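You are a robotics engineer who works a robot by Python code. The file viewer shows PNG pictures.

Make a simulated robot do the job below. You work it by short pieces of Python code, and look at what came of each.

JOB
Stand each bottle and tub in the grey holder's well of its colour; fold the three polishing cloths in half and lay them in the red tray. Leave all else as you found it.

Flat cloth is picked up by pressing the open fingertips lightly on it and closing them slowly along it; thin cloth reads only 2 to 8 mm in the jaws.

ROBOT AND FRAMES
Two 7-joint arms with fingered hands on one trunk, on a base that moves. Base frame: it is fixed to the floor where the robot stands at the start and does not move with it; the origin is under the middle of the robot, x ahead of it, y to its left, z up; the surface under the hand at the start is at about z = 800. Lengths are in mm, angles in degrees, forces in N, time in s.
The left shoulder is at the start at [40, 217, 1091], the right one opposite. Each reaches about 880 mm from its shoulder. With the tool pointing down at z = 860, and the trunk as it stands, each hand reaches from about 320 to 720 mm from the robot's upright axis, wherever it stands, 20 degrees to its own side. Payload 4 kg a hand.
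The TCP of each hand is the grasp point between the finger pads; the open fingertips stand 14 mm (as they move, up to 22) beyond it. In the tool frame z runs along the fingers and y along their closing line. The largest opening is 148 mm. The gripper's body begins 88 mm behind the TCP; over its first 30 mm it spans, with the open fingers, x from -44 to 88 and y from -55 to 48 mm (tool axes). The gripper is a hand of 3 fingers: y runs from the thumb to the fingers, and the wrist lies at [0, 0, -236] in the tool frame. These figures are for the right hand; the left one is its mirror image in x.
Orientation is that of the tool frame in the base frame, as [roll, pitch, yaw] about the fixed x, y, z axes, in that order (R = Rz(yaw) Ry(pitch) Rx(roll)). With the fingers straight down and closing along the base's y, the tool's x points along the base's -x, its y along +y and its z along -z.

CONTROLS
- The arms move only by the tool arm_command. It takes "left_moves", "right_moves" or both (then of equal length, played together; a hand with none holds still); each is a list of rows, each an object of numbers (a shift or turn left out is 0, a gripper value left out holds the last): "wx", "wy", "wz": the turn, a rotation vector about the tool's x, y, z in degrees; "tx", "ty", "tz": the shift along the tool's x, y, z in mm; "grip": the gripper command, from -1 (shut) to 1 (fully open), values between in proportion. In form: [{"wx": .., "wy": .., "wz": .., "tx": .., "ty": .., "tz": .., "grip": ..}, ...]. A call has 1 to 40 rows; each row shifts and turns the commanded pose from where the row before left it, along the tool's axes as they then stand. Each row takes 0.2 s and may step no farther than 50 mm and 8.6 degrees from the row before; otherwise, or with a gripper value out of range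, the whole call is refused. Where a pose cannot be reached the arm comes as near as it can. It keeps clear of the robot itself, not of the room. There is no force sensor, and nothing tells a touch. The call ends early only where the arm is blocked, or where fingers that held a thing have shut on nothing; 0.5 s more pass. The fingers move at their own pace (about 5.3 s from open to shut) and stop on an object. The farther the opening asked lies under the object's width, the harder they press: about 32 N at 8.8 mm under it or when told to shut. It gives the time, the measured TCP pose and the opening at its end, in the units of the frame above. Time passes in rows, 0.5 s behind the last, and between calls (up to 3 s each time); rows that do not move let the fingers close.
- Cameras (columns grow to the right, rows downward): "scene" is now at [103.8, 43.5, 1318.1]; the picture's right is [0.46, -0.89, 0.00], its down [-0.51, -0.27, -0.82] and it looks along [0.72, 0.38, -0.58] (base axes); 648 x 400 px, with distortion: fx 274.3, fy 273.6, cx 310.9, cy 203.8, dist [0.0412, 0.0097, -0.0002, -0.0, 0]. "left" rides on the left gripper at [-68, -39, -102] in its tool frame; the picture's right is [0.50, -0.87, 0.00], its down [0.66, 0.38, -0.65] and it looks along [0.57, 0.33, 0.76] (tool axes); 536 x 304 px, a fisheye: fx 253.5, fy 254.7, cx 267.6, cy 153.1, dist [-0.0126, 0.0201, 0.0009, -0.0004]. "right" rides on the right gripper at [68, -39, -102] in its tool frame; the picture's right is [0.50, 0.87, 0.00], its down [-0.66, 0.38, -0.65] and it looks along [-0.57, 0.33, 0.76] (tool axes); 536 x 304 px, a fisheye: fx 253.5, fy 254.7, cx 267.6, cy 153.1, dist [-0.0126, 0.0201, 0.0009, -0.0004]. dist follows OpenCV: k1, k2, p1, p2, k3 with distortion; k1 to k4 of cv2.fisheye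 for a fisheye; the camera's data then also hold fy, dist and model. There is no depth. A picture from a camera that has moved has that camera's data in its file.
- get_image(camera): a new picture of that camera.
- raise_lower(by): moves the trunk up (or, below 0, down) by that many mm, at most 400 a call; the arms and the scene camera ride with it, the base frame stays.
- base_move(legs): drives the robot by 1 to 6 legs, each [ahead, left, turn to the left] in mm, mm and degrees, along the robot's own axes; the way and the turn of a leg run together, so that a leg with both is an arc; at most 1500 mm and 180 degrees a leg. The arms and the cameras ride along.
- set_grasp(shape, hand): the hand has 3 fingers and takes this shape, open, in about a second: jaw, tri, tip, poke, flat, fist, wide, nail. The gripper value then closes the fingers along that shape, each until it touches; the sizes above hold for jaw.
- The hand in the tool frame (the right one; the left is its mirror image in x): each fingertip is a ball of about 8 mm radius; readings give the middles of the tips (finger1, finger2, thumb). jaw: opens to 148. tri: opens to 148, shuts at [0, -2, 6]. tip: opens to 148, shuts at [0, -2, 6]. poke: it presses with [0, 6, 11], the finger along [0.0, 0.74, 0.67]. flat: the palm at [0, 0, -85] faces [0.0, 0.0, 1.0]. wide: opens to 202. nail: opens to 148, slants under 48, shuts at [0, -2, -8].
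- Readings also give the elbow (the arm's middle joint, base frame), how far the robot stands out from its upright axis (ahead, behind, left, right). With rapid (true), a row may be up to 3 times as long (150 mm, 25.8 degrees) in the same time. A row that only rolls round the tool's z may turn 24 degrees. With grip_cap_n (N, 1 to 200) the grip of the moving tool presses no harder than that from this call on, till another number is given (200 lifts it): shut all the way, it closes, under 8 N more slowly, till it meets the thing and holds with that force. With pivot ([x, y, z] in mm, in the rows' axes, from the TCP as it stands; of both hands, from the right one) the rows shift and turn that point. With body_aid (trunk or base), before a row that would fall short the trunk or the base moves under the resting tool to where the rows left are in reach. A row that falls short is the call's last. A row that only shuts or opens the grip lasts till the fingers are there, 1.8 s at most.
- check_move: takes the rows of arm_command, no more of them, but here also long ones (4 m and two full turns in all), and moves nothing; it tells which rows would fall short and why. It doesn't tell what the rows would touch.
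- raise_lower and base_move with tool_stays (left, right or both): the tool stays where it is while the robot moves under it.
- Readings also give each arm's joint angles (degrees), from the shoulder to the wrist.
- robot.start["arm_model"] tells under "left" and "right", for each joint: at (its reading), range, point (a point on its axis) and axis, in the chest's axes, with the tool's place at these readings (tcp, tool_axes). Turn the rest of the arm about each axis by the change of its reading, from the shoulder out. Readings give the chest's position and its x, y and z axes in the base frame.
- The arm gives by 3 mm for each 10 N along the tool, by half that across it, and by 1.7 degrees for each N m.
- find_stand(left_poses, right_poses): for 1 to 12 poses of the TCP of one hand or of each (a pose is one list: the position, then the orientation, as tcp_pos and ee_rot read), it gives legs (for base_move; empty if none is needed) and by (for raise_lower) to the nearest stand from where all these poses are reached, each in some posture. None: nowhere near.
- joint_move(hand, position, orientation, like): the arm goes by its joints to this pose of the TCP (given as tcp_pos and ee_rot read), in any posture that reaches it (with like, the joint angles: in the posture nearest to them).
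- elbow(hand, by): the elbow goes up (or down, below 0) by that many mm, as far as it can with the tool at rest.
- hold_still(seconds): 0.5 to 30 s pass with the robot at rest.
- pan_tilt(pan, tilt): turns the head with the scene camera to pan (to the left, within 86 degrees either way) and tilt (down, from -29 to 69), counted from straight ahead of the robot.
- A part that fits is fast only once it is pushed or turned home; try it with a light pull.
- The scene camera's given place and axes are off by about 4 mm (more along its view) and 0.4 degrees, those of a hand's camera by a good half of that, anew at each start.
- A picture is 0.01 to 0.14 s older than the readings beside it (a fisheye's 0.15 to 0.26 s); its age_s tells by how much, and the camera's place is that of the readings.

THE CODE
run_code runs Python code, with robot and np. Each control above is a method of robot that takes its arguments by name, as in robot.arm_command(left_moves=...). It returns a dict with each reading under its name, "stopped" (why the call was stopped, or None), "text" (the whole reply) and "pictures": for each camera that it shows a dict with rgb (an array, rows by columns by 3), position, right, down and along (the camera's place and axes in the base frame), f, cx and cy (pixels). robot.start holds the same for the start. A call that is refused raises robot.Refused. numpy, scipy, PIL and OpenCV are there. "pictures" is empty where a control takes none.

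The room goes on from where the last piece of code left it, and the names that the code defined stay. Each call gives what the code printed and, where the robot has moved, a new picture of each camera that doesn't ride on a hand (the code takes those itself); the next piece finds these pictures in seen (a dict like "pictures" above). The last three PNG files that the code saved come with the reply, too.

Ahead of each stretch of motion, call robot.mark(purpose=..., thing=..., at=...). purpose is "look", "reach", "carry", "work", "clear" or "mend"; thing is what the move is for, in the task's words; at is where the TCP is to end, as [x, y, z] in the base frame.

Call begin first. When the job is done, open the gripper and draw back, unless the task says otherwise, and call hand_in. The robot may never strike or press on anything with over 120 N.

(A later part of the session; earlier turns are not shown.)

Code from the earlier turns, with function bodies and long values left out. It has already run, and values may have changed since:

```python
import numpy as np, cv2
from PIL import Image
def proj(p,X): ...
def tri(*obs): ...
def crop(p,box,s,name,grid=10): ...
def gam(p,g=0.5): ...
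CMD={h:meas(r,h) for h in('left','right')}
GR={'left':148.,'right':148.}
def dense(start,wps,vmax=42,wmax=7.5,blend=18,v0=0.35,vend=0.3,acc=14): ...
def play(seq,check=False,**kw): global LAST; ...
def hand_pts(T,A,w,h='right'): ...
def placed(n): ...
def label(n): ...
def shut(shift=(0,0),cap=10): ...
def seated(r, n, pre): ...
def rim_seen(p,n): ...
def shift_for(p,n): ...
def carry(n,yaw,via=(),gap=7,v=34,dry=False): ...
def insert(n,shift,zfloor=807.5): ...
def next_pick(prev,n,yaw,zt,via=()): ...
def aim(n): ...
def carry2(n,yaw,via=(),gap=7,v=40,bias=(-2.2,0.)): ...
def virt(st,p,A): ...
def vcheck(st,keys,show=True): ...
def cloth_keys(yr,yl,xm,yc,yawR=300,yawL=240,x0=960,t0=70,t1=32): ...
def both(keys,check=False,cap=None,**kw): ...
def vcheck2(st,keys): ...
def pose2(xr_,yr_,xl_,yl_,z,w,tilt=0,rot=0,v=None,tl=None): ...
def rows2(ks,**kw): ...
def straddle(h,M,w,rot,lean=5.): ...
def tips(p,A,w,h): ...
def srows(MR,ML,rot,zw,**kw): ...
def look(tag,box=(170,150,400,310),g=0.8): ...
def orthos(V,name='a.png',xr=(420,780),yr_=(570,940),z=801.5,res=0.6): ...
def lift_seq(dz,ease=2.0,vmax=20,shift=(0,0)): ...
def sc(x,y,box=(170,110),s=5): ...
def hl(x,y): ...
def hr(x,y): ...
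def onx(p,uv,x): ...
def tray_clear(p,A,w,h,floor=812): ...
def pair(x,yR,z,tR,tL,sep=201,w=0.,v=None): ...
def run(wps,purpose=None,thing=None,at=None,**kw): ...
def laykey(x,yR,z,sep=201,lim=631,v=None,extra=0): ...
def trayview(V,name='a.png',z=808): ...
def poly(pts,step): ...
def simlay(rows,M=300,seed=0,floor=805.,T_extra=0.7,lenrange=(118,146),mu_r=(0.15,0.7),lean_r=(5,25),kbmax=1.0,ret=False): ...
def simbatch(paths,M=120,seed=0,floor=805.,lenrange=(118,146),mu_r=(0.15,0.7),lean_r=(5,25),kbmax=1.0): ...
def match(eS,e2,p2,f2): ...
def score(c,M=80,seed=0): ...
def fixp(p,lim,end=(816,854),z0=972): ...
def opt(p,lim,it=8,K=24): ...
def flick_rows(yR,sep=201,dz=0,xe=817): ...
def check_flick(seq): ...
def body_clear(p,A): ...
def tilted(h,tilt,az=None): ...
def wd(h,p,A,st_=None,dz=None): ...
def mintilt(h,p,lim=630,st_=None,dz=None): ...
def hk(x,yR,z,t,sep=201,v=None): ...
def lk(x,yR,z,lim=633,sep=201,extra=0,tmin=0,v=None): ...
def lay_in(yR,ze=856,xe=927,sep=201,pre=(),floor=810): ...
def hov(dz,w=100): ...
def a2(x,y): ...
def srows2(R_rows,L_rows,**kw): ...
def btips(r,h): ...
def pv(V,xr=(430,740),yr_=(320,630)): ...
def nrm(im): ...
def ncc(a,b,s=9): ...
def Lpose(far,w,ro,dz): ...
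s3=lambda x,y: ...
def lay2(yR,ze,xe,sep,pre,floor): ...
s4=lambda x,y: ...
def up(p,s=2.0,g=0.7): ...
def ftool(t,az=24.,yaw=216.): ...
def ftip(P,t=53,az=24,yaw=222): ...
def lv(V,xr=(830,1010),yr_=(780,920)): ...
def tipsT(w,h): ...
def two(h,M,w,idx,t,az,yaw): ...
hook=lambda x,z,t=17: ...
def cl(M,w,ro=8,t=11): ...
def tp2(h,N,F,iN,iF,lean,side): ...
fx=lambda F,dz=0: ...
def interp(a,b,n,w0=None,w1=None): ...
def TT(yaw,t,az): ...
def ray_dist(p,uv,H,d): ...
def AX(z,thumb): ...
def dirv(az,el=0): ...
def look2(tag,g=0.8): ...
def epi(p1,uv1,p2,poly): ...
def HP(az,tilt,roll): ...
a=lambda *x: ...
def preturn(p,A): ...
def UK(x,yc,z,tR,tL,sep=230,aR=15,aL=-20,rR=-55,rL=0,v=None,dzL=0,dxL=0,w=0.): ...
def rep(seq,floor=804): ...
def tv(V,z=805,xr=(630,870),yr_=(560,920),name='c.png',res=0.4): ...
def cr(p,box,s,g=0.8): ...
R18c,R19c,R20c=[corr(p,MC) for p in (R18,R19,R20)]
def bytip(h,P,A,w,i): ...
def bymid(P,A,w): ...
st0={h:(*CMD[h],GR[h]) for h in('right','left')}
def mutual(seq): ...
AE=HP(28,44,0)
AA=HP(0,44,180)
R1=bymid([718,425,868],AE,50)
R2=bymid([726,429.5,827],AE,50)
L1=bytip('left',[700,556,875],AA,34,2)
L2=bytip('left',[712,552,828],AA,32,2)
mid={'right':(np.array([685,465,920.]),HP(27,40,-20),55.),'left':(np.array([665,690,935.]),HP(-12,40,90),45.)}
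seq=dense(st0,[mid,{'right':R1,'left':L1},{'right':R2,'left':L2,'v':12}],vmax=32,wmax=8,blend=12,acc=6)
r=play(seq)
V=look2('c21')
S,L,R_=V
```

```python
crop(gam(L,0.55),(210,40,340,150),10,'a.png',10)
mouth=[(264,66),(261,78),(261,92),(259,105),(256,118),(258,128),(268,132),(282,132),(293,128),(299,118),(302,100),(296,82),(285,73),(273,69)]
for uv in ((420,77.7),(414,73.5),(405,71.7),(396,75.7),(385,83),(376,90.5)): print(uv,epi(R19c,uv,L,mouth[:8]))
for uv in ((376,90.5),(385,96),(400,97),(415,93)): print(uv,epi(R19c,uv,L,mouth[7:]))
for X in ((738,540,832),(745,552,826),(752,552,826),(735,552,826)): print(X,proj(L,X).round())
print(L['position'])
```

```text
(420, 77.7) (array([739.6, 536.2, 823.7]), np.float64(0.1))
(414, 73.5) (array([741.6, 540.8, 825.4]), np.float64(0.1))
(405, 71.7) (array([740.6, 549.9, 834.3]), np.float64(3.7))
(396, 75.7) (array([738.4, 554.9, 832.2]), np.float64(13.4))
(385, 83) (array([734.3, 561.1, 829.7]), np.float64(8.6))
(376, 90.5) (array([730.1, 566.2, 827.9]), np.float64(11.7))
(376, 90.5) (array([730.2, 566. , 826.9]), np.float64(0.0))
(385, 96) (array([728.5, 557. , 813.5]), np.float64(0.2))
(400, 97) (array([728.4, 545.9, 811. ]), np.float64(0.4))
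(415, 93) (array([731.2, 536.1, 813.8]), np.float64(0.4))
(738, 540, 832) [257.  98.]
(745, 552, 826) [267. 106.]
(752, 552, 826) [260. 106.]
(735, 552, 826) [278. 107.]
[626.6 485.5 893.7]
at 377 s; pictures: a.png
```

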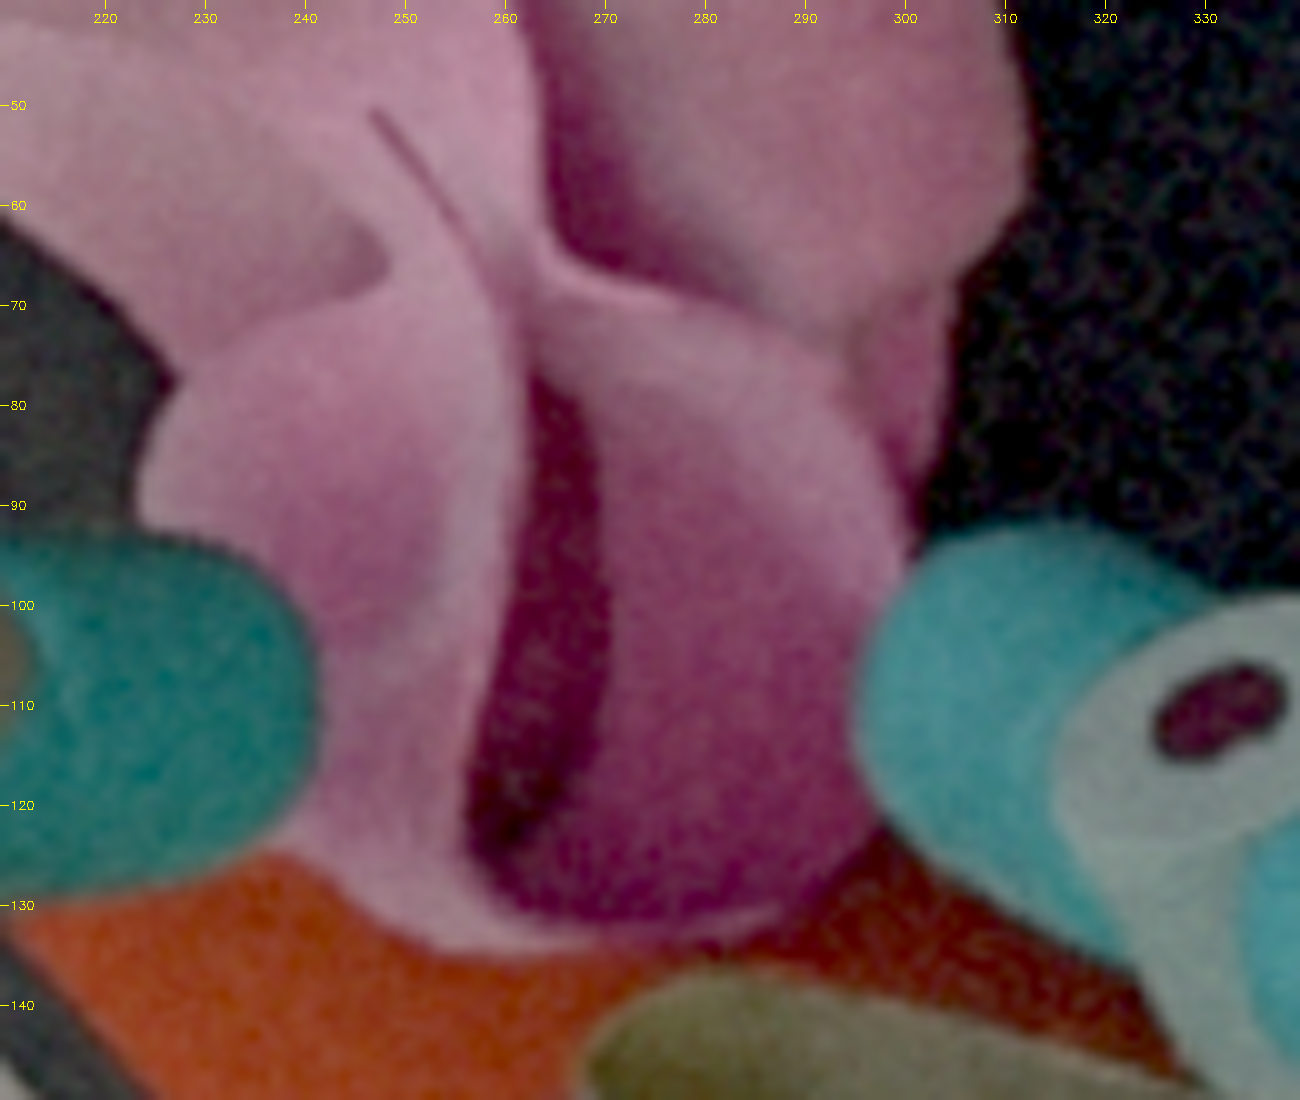

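```python
L3=bytip('left',[752,550,824],AA,33,2);L4=bymid([757,546,846],AA,6);R3=bymid([725,429,831],AE,10)
s1=dense({'right':R2,'left':L2},[{'left':L3,'right':bymid([726,429.5,828],AE,42)}],vmax=10,acc=4)
seq={'left':s1['left']+interp(L3,L4,6)+[(L4[0],AA,0.)],'right':s1['right']+interp(s1['right'][-1],R3,6)+[(R3[0],AE,0.)]};rep(seq);print(mutual(seq))
robot.mark(purpose='reach',thing='pink polishing cloth',at=L4[0].round().tolist())
r=play(seq,grip_cap_n=25);V=look2('c22');S,L,R_=V;print(r['left_fingertips'],r['right_fingertips'])
Image.fromarray(np.hstack([cr(L,(170,20,400,200),4,0.6),cr(R_,(150,20,380,200),4,0.8)])).save('c.png')
```

```text
clear [5.0, 105.5] reach [451, 381] 13 rows
17
t 380.0 13 rows left at [753.  547.1 849.5] off [ 0.2  1.1 -0.8] ang [-0.   0.3  0.1] w 11.2 q [117, 19, -129, 106, -139, 52, -99] elb [432.0, 730.0, 1167.0] chest [169.4, 333.5, 1020.8]
t 380.0 13 rows right at [722.4 427.5 834.2] off [ 1.1  0.5 -1.1] ang [-0.2  0.1 -0.1] w 12.9 q [96, 28, -100, 120, -161, 90, 61] elb [621.0, 79.0, 1051.0] chest [169.4, 333.5, 1020.8]
[[-5.1, 3.5, 3.1], [6.5, 4.7, 2.0], [-0.5, -9.6, 4.5]] [[5.1, 2.4, 0.5], [-5.1, 3.7, 1.2], [-0.1, -10.5, 4.2]]
at 380 s; pictures: scene, a.png, tmp.png, c.png
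```

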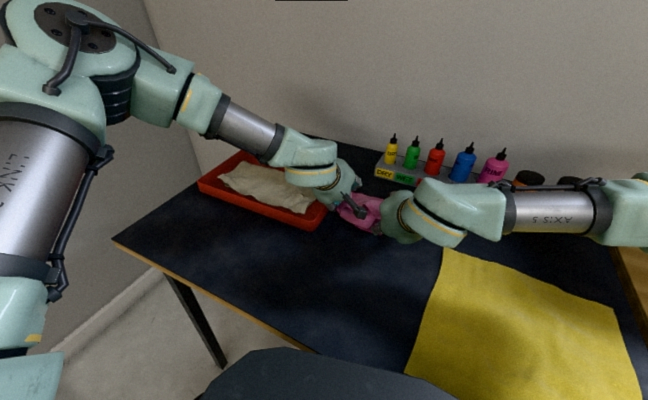

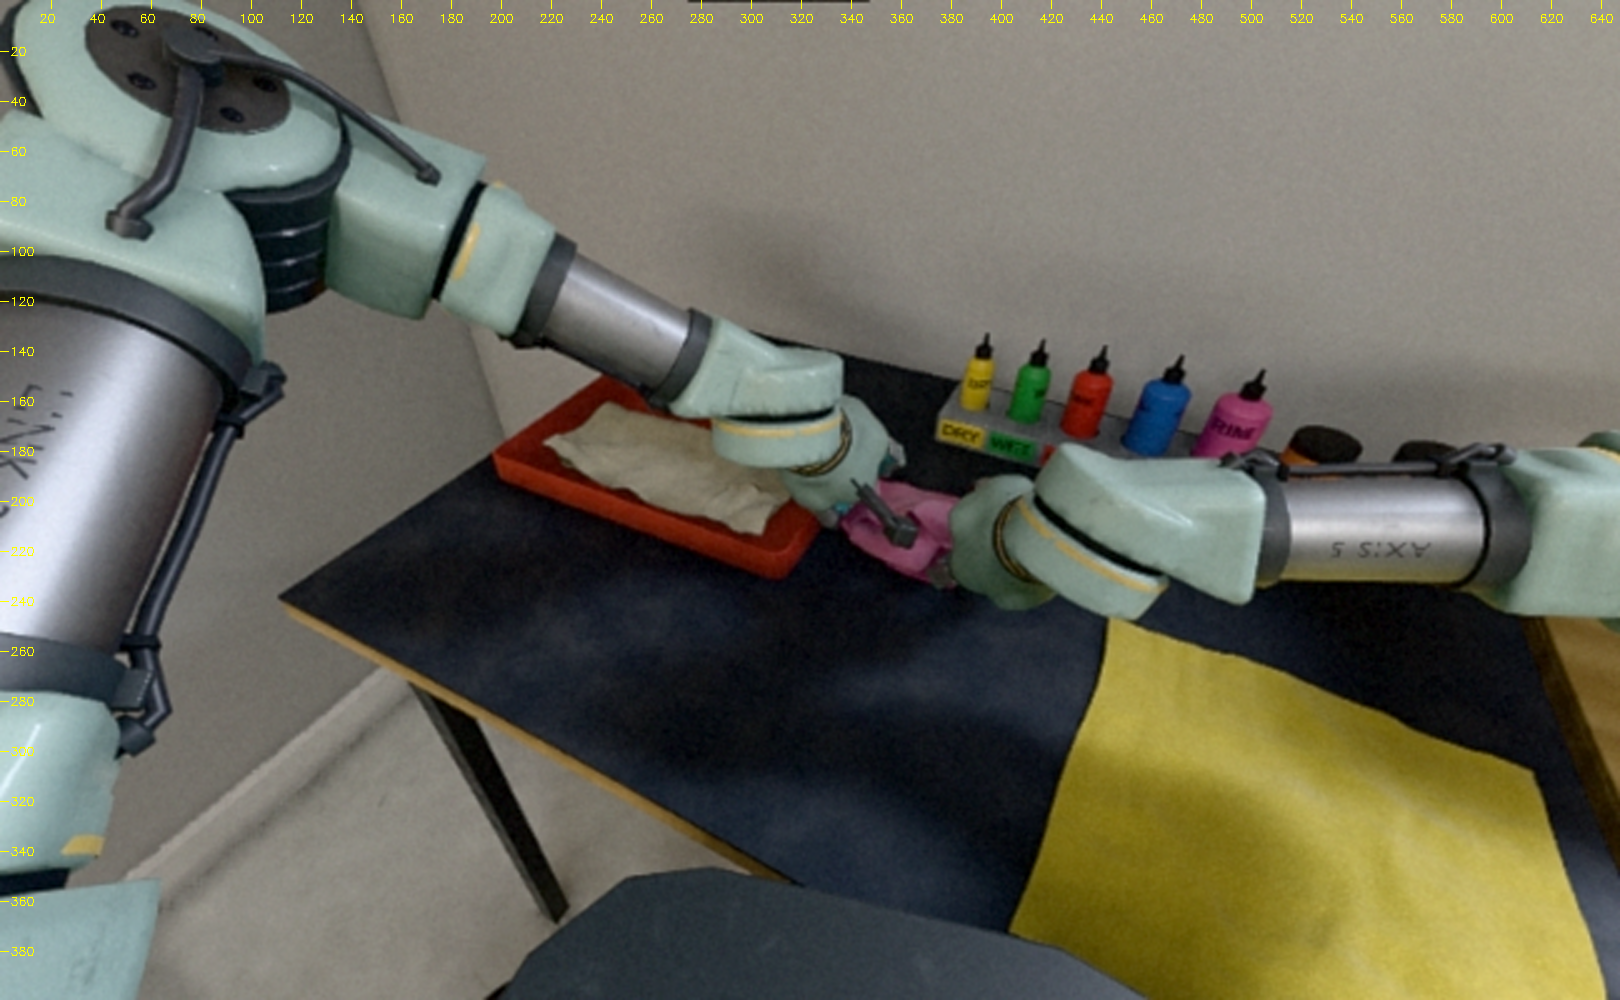

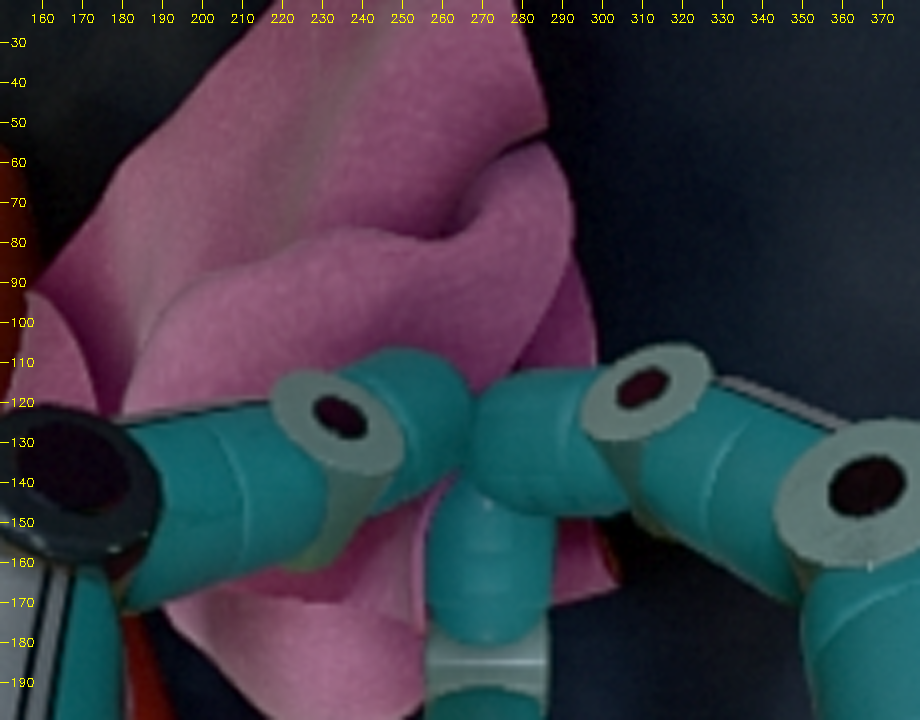

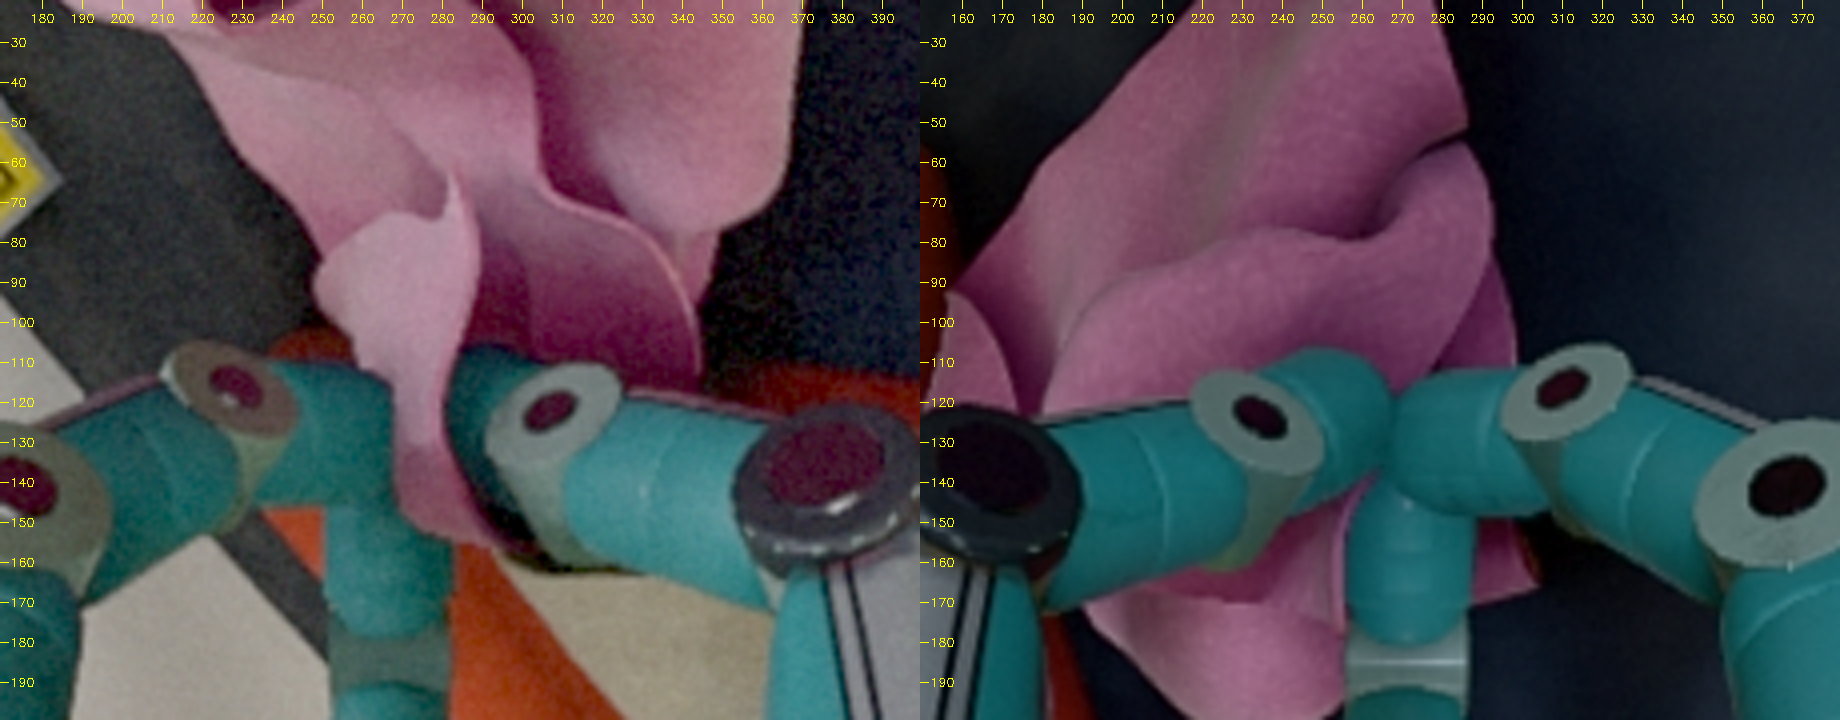

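```python
st0={h:(*CMD[h],0.) for h in('right','left')}
wps=[{'right':(np.array([716,420,880.]),HP(26,46,-10),0.),'left':(np.array([745,565,895.]),HP(-3,46,140),0.)},
     {'right':(np.array([700,420,990.]),HP(22,52,-35),0.),'left':(np.array([712,600,995.]),HP(-8,52,60),0.)},
     UK(680,545,1100,58,58,sep=195,aR=18,aL=-12,rL=10),UK(650,640,1125,60,60,sep=198,aL=-12)]
seq=dense(st0,wps,vmax=28,wmax=7.5,blend=15,acc=4);rep(seq);print(mutual(seq))
c=play(seq,check=True)
if 'every row is in reach' in c['text']:
    robot.mark(purpose='carry',thing='pink polishing cloth',at=wps[-1]['right'][0].tolist())
    r=play(seq);V=look2('c23')
```

```text
clear [112.5, 10.6] reach [459, 439] 33 rows
18
33 rows; every row is in reach
left fingertips at the last pose, as now bent (base frame): [[651.0, 744.0, 1120.0], [649.0, 734.0, 1120.0], [657.0, 738.0, 1131.0]]
right fingertips at the last pose, as now bent (base frame): [[653.0, 536.0, 1126.0], [649.0, 540.0, 1118.0], [654.0, 550.0, 1127.0]]
t 388.1 33 rows right at [ 649.7  540.4 1124. ] off [-0.3 -0.6 -1. ] ang [ 0.  -0.  -0.1] w 12.9 q [137, 3, -99, 102, -136, 100, 16] elb [500.0, 213.0, 1287.0] chest [167.9, 335.2, 1020.2]
t 388.1 33 rows left at [ 649.1  739.5 1124.3] off [-0.9  0.5 -0.7] ang [-0.  -0.1 -0. ] w 11.5 q [110, 62, -73, 107, -114, 76, 3] elb [240.0, 898.0, 1098.0] chest [167.9, 335.2, 1020.2]
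at 388 s; pictures: scene, b.png, a.png
```

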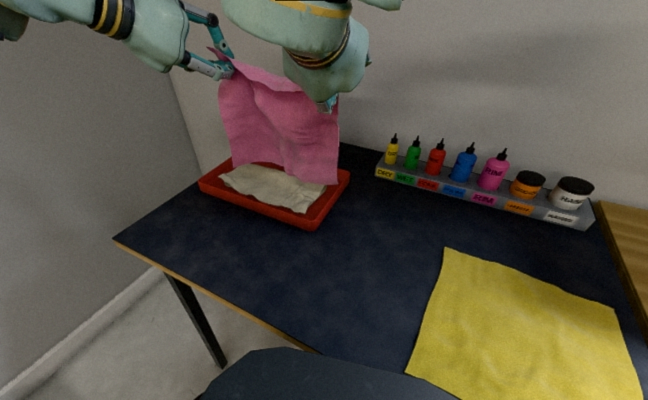

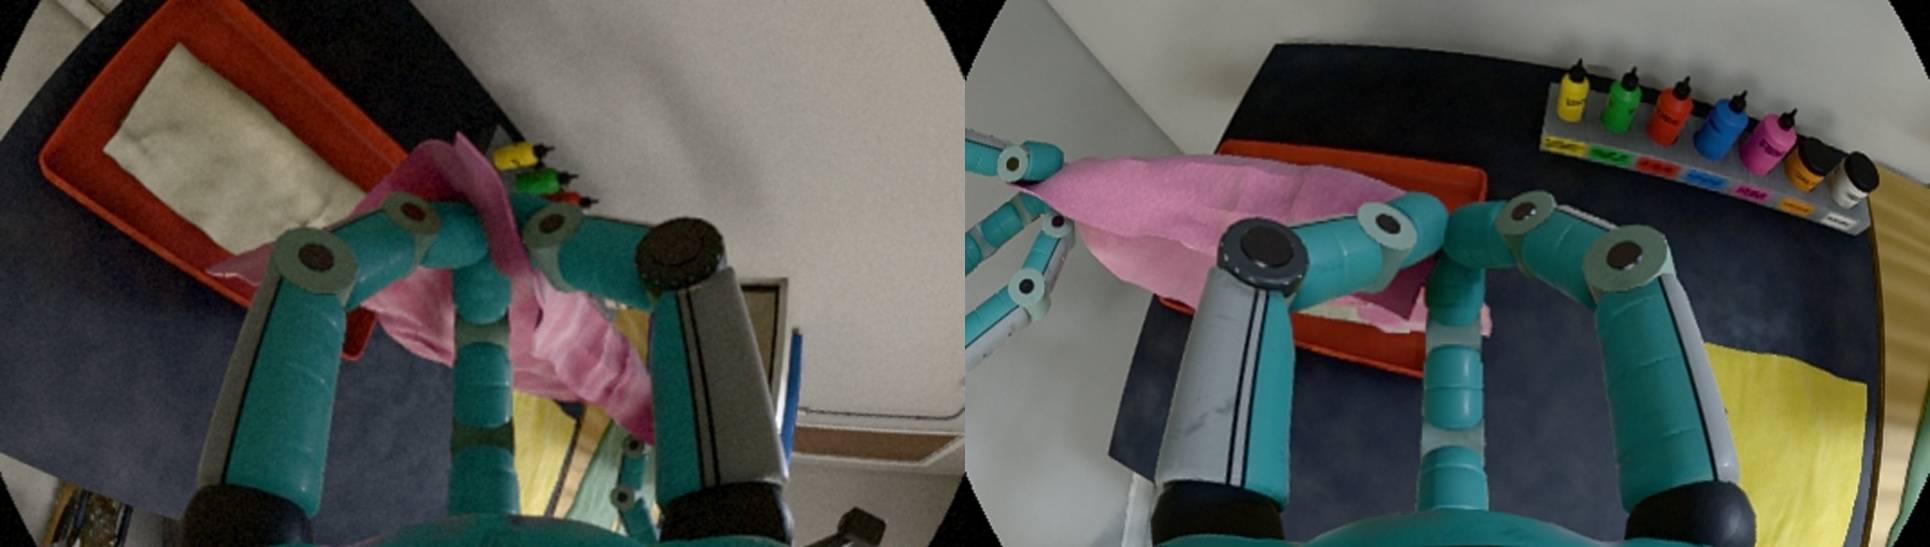

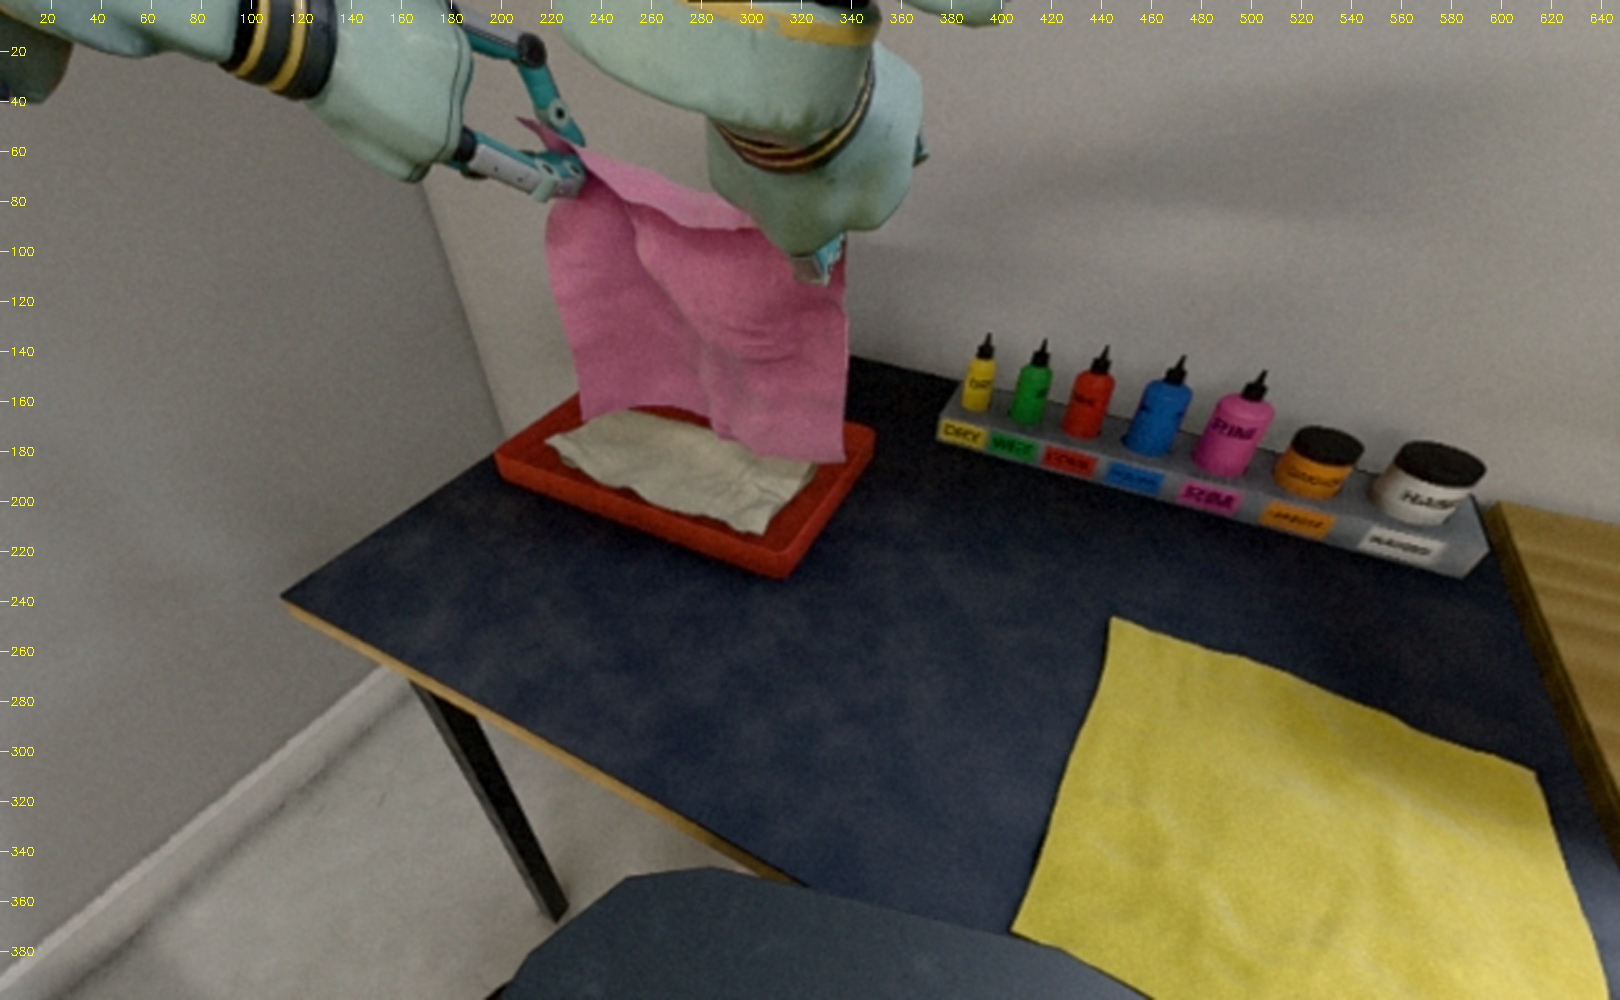

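```python
S,L,R_=V
crop(gam(S,0.8),(195,35,355,195),8,'a.png',10)
crop(gam(L,0.7),(100,60,380,260),5,'b.png',10)
crop(gam(R_,0.9),(10,70,310,200),5,'c.png',10)
```

```text
at 388 s; pictures: a.png, b.png, c.png
```

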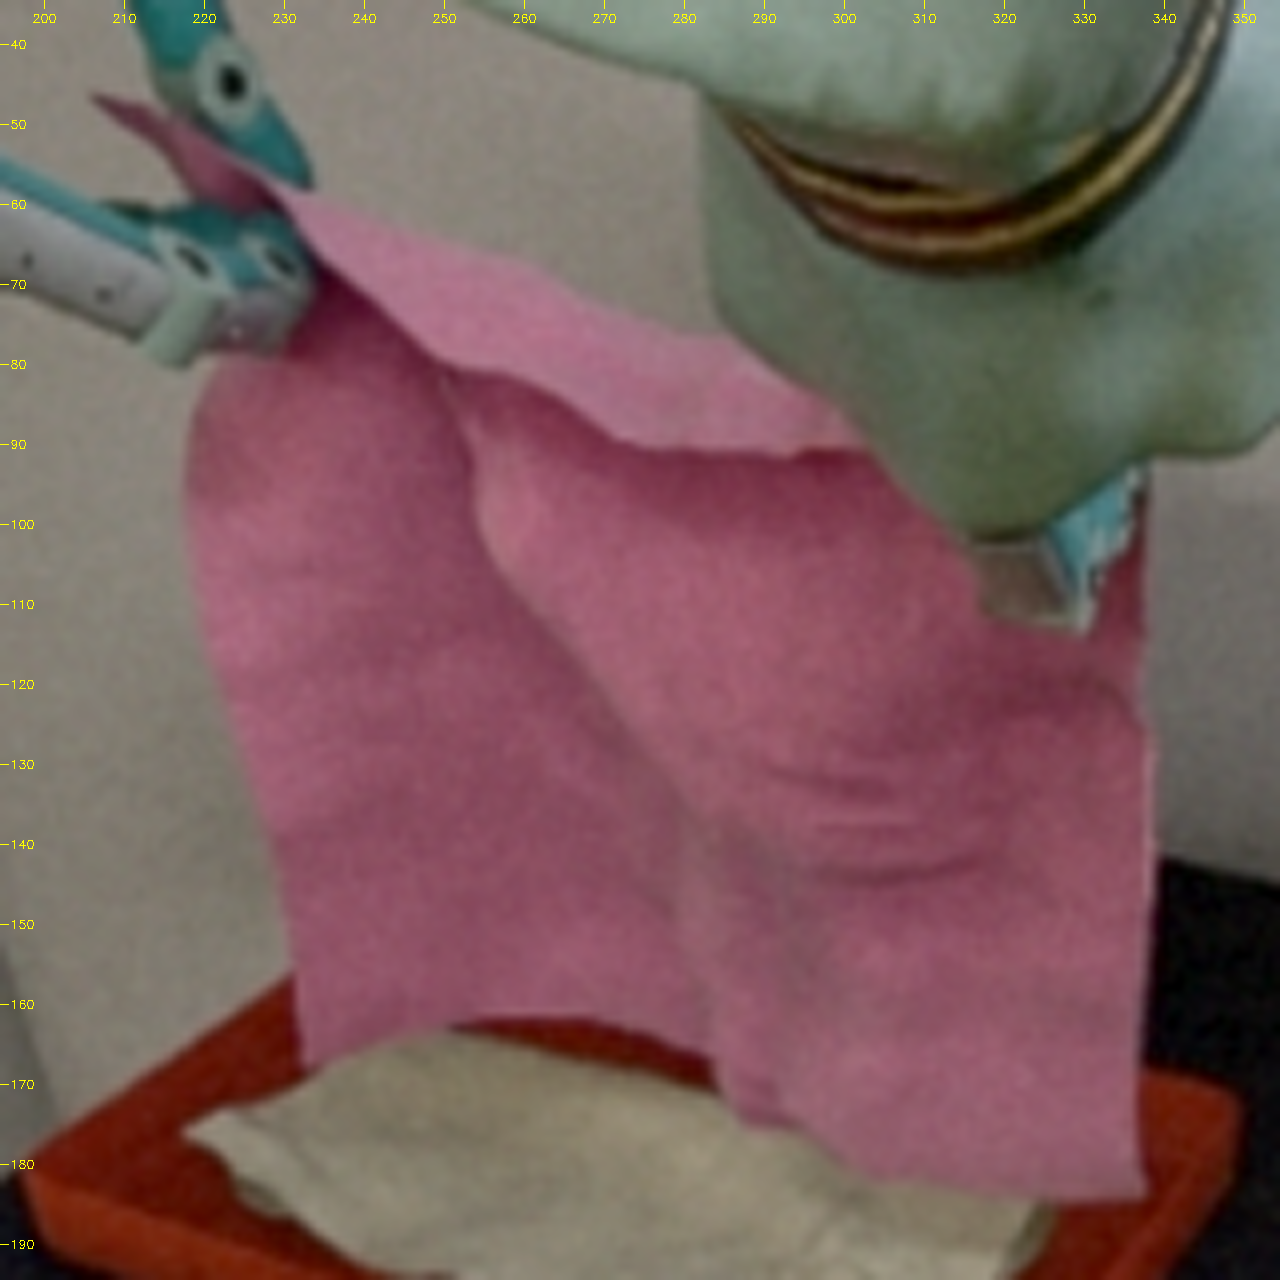

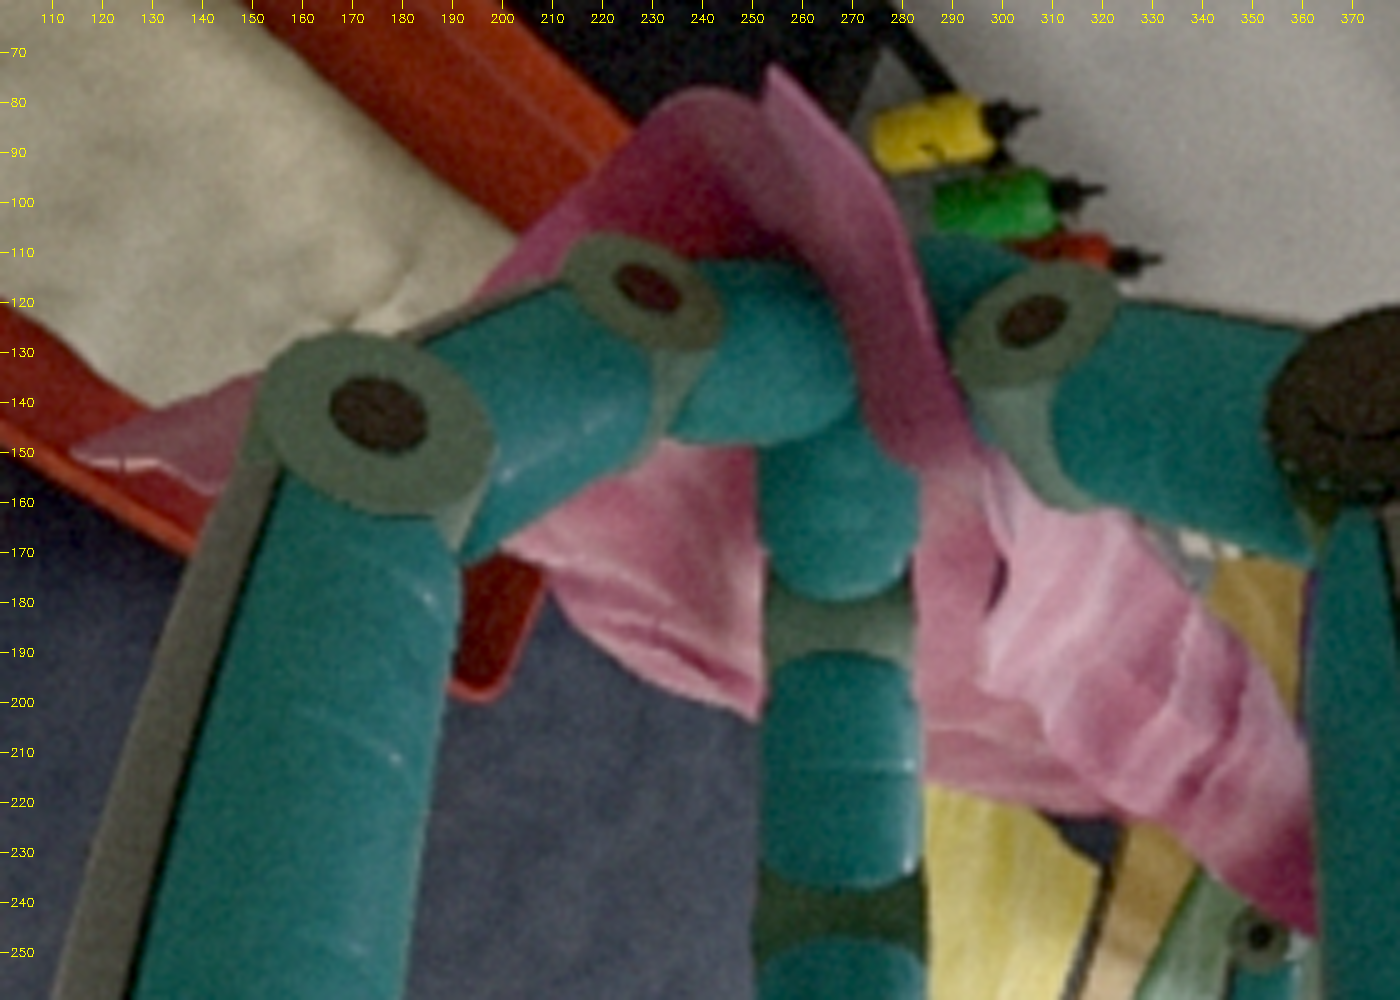

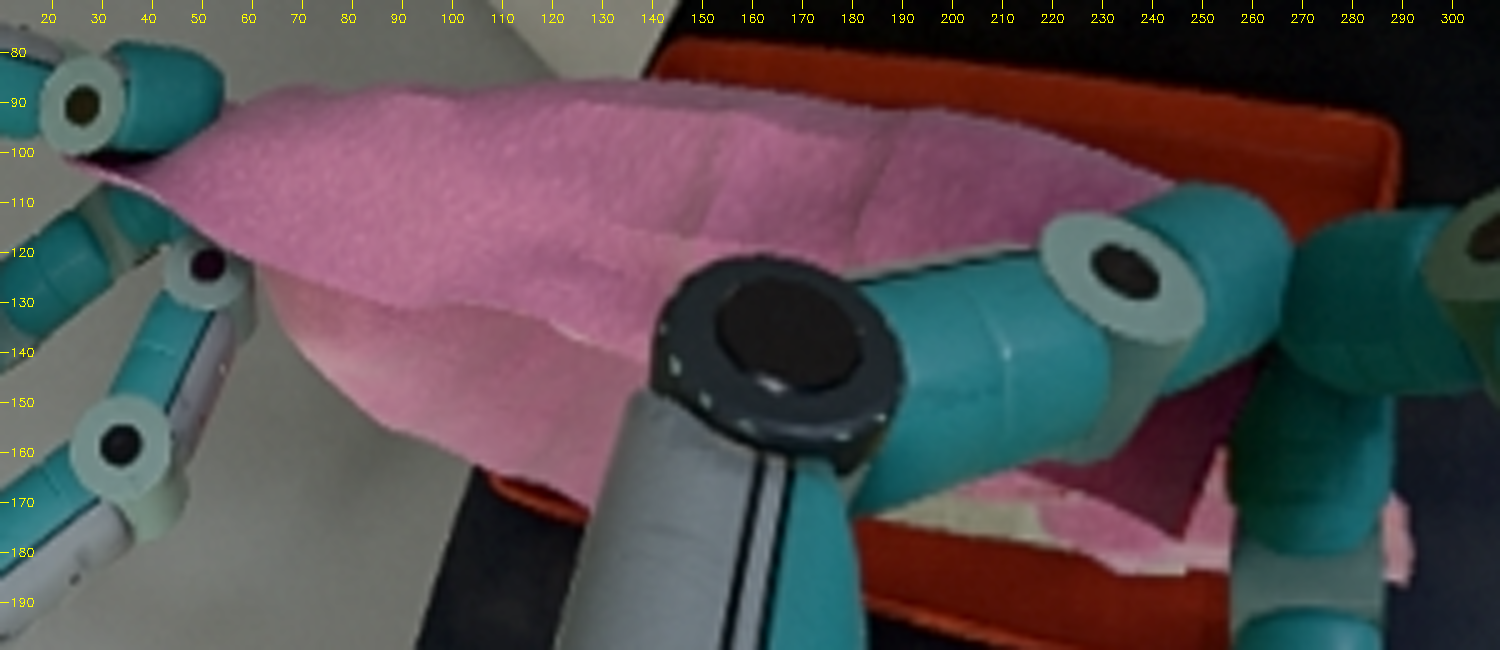

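```python
print('free left',tri((S,a(232.7,168)),(L,a(113,150))))
print('free right',tri((S,a(337.6,184)),(R_,a(291.3,186.5))))
print('held left tip',tri((S,a(206,46.3)),(L,a(254,72))))
print('held right tip',tri((R_,a(246,177.3)),(L,a(362,246.5))),CMD['right'][0],CMD['left'][0])
hemL=[(113,150),(130,153),(142,158),(200,169),(209,176),(222,190),(250,203)]
for uv in ((240,164.5),(250,163),(265,162),(283,166.5),(287,174),(303,180.5),(320,184)): print('hem',epi(S,uv,L,hemL),epi(S,uv,R_,[(218,172),(222,179),(233,184),(255,184),(291,186.5)]))
topR=[(22,101),(40,107),(55,119),(75,126),(92,131),(105,131),(120,134),(139,141)]
pts=[epi(S,uv,R_,topR) for uv in ((228,59),(236,68),(249,79.5),(259,81.5),(272,89),(285,91))];print(pts)
```

```text
free left (array([634.2, 760.5, 915.4]), [[0.1, -0.0], [-0.1, 0.1]])
free right (array([667.3, 529.7, 928.8]), [[0.4, 0.0], [-0.6, 0.1]])
held left tip (array([ 654.7,  777.7, 1140.5]), [[0.7, -1.4], [-6.2, 2.1]])
held right tip (array([ 630.1,  547.7, 1120. ]), [[0.4, -2.8], [-0.5, 1.2]]) [ 650.  541. 1125.] [ 650.  739. 1125.]
hem (array([639.9, 743.5, 925.9]), np.float64(0.0)) (array([639.6, 743.2, 926.2]), np.float64(75.7))
hem (array([644.4, 719.3, 934.1]), np.float64(0.2)) (array([641.8, 717. , 936.2]), np.float64(64.5))
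hem (array([654.6, 688. , 939.9]), np.float64(0.2)) (array([646.5, 681.7, 946.1]), np.float64(45.5))
hem (array([666.4, 652.5, 932.8]), np.float64(0.3)) (array([657.7, 646.6, 939.5]), np.float64(17.9))
hem (array([669.8, 646.1, 914.2]), np.float64(0.3)) (array([665.2, 643.1, 917.9]), np.float64(9.1))
hem (array([665.8, 605.6, 913.2]), np.float64(0.1)) (array([658.3, 601.4, 919.3]), np.float64(0.1))
hem (array([662.6, 565.5, 919.8]), np.float64(0.1)) (array([664.8, 566.5, 918.1]), np.float64(0.3))
[(array([ 642.2,  725.8, 1128.1]), np.float64(0.2)), (array([ 639. ,  709.6, 1117.6]), np.float64(0.2)), (array([ 640.7,  688. , 1103. ]), np.float64(0.1)), (array([ 642.7,  669.9, 1102. ]), np.float64(0.1)), (array([ 644.1,  646.9, 1093.5]), np.float64(0.1)), (array([ 645.9,  623.5, 1093.5]), np.float64(17.4))]
at 388 s; pictures: none, as the robot has not moved
```

```python
st0={h:(*CMD[h],0.) for h in('right','left')}
wps=[UK(686,731,1066,60,60,sep=217,aL=-8,dxL=8)]
seq=dense(st0,wps,vmax=20,wmax=5,acc=2.5);rep(seq)
robot.mark(purpose='carry',thing='pink polishing cloth',at=wps[0]['right'][0].tolist())
r=play(seq);V=look2('c24');S,L,R_=V
crop(gam(S,0.8),(185,75,345,220),8,'a.png',10)
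Image.fromarray(np.vstack([cr(L,(80,60,380,240),4,0.7),cr(R_,(10,70,310,220),4,0.9)])).save('c.png')
```

```text
clear [195.5, 215.4] reach [516, 494] 13 rows
t 391.5 13 rows right at [ 686.1  622.2 1065.6] off [ 0.1 -0.3 -0.4] ang [ 0.  -0.  -0.2] w 12.9 q [128, -9, -104, 86, -140, 95, 17] elb [513.0, 292.0, 1235.0] chest [168.1, 335.9, 1021.6]
t 391.5 13 rows left at [ 692.9  839.8 1065.6] off [-1.1  0.3 -0.4] ang [ 0.   0.1 -0. ] w 11.5 q [102, 64, -75, 93, -109, 65, -9] elb [238.0, 904.0, 1068.0] chest [168.1, 335.9, 1021.6]
at 392 s; pictures: scene, a.png, tmp.png, c.png
```

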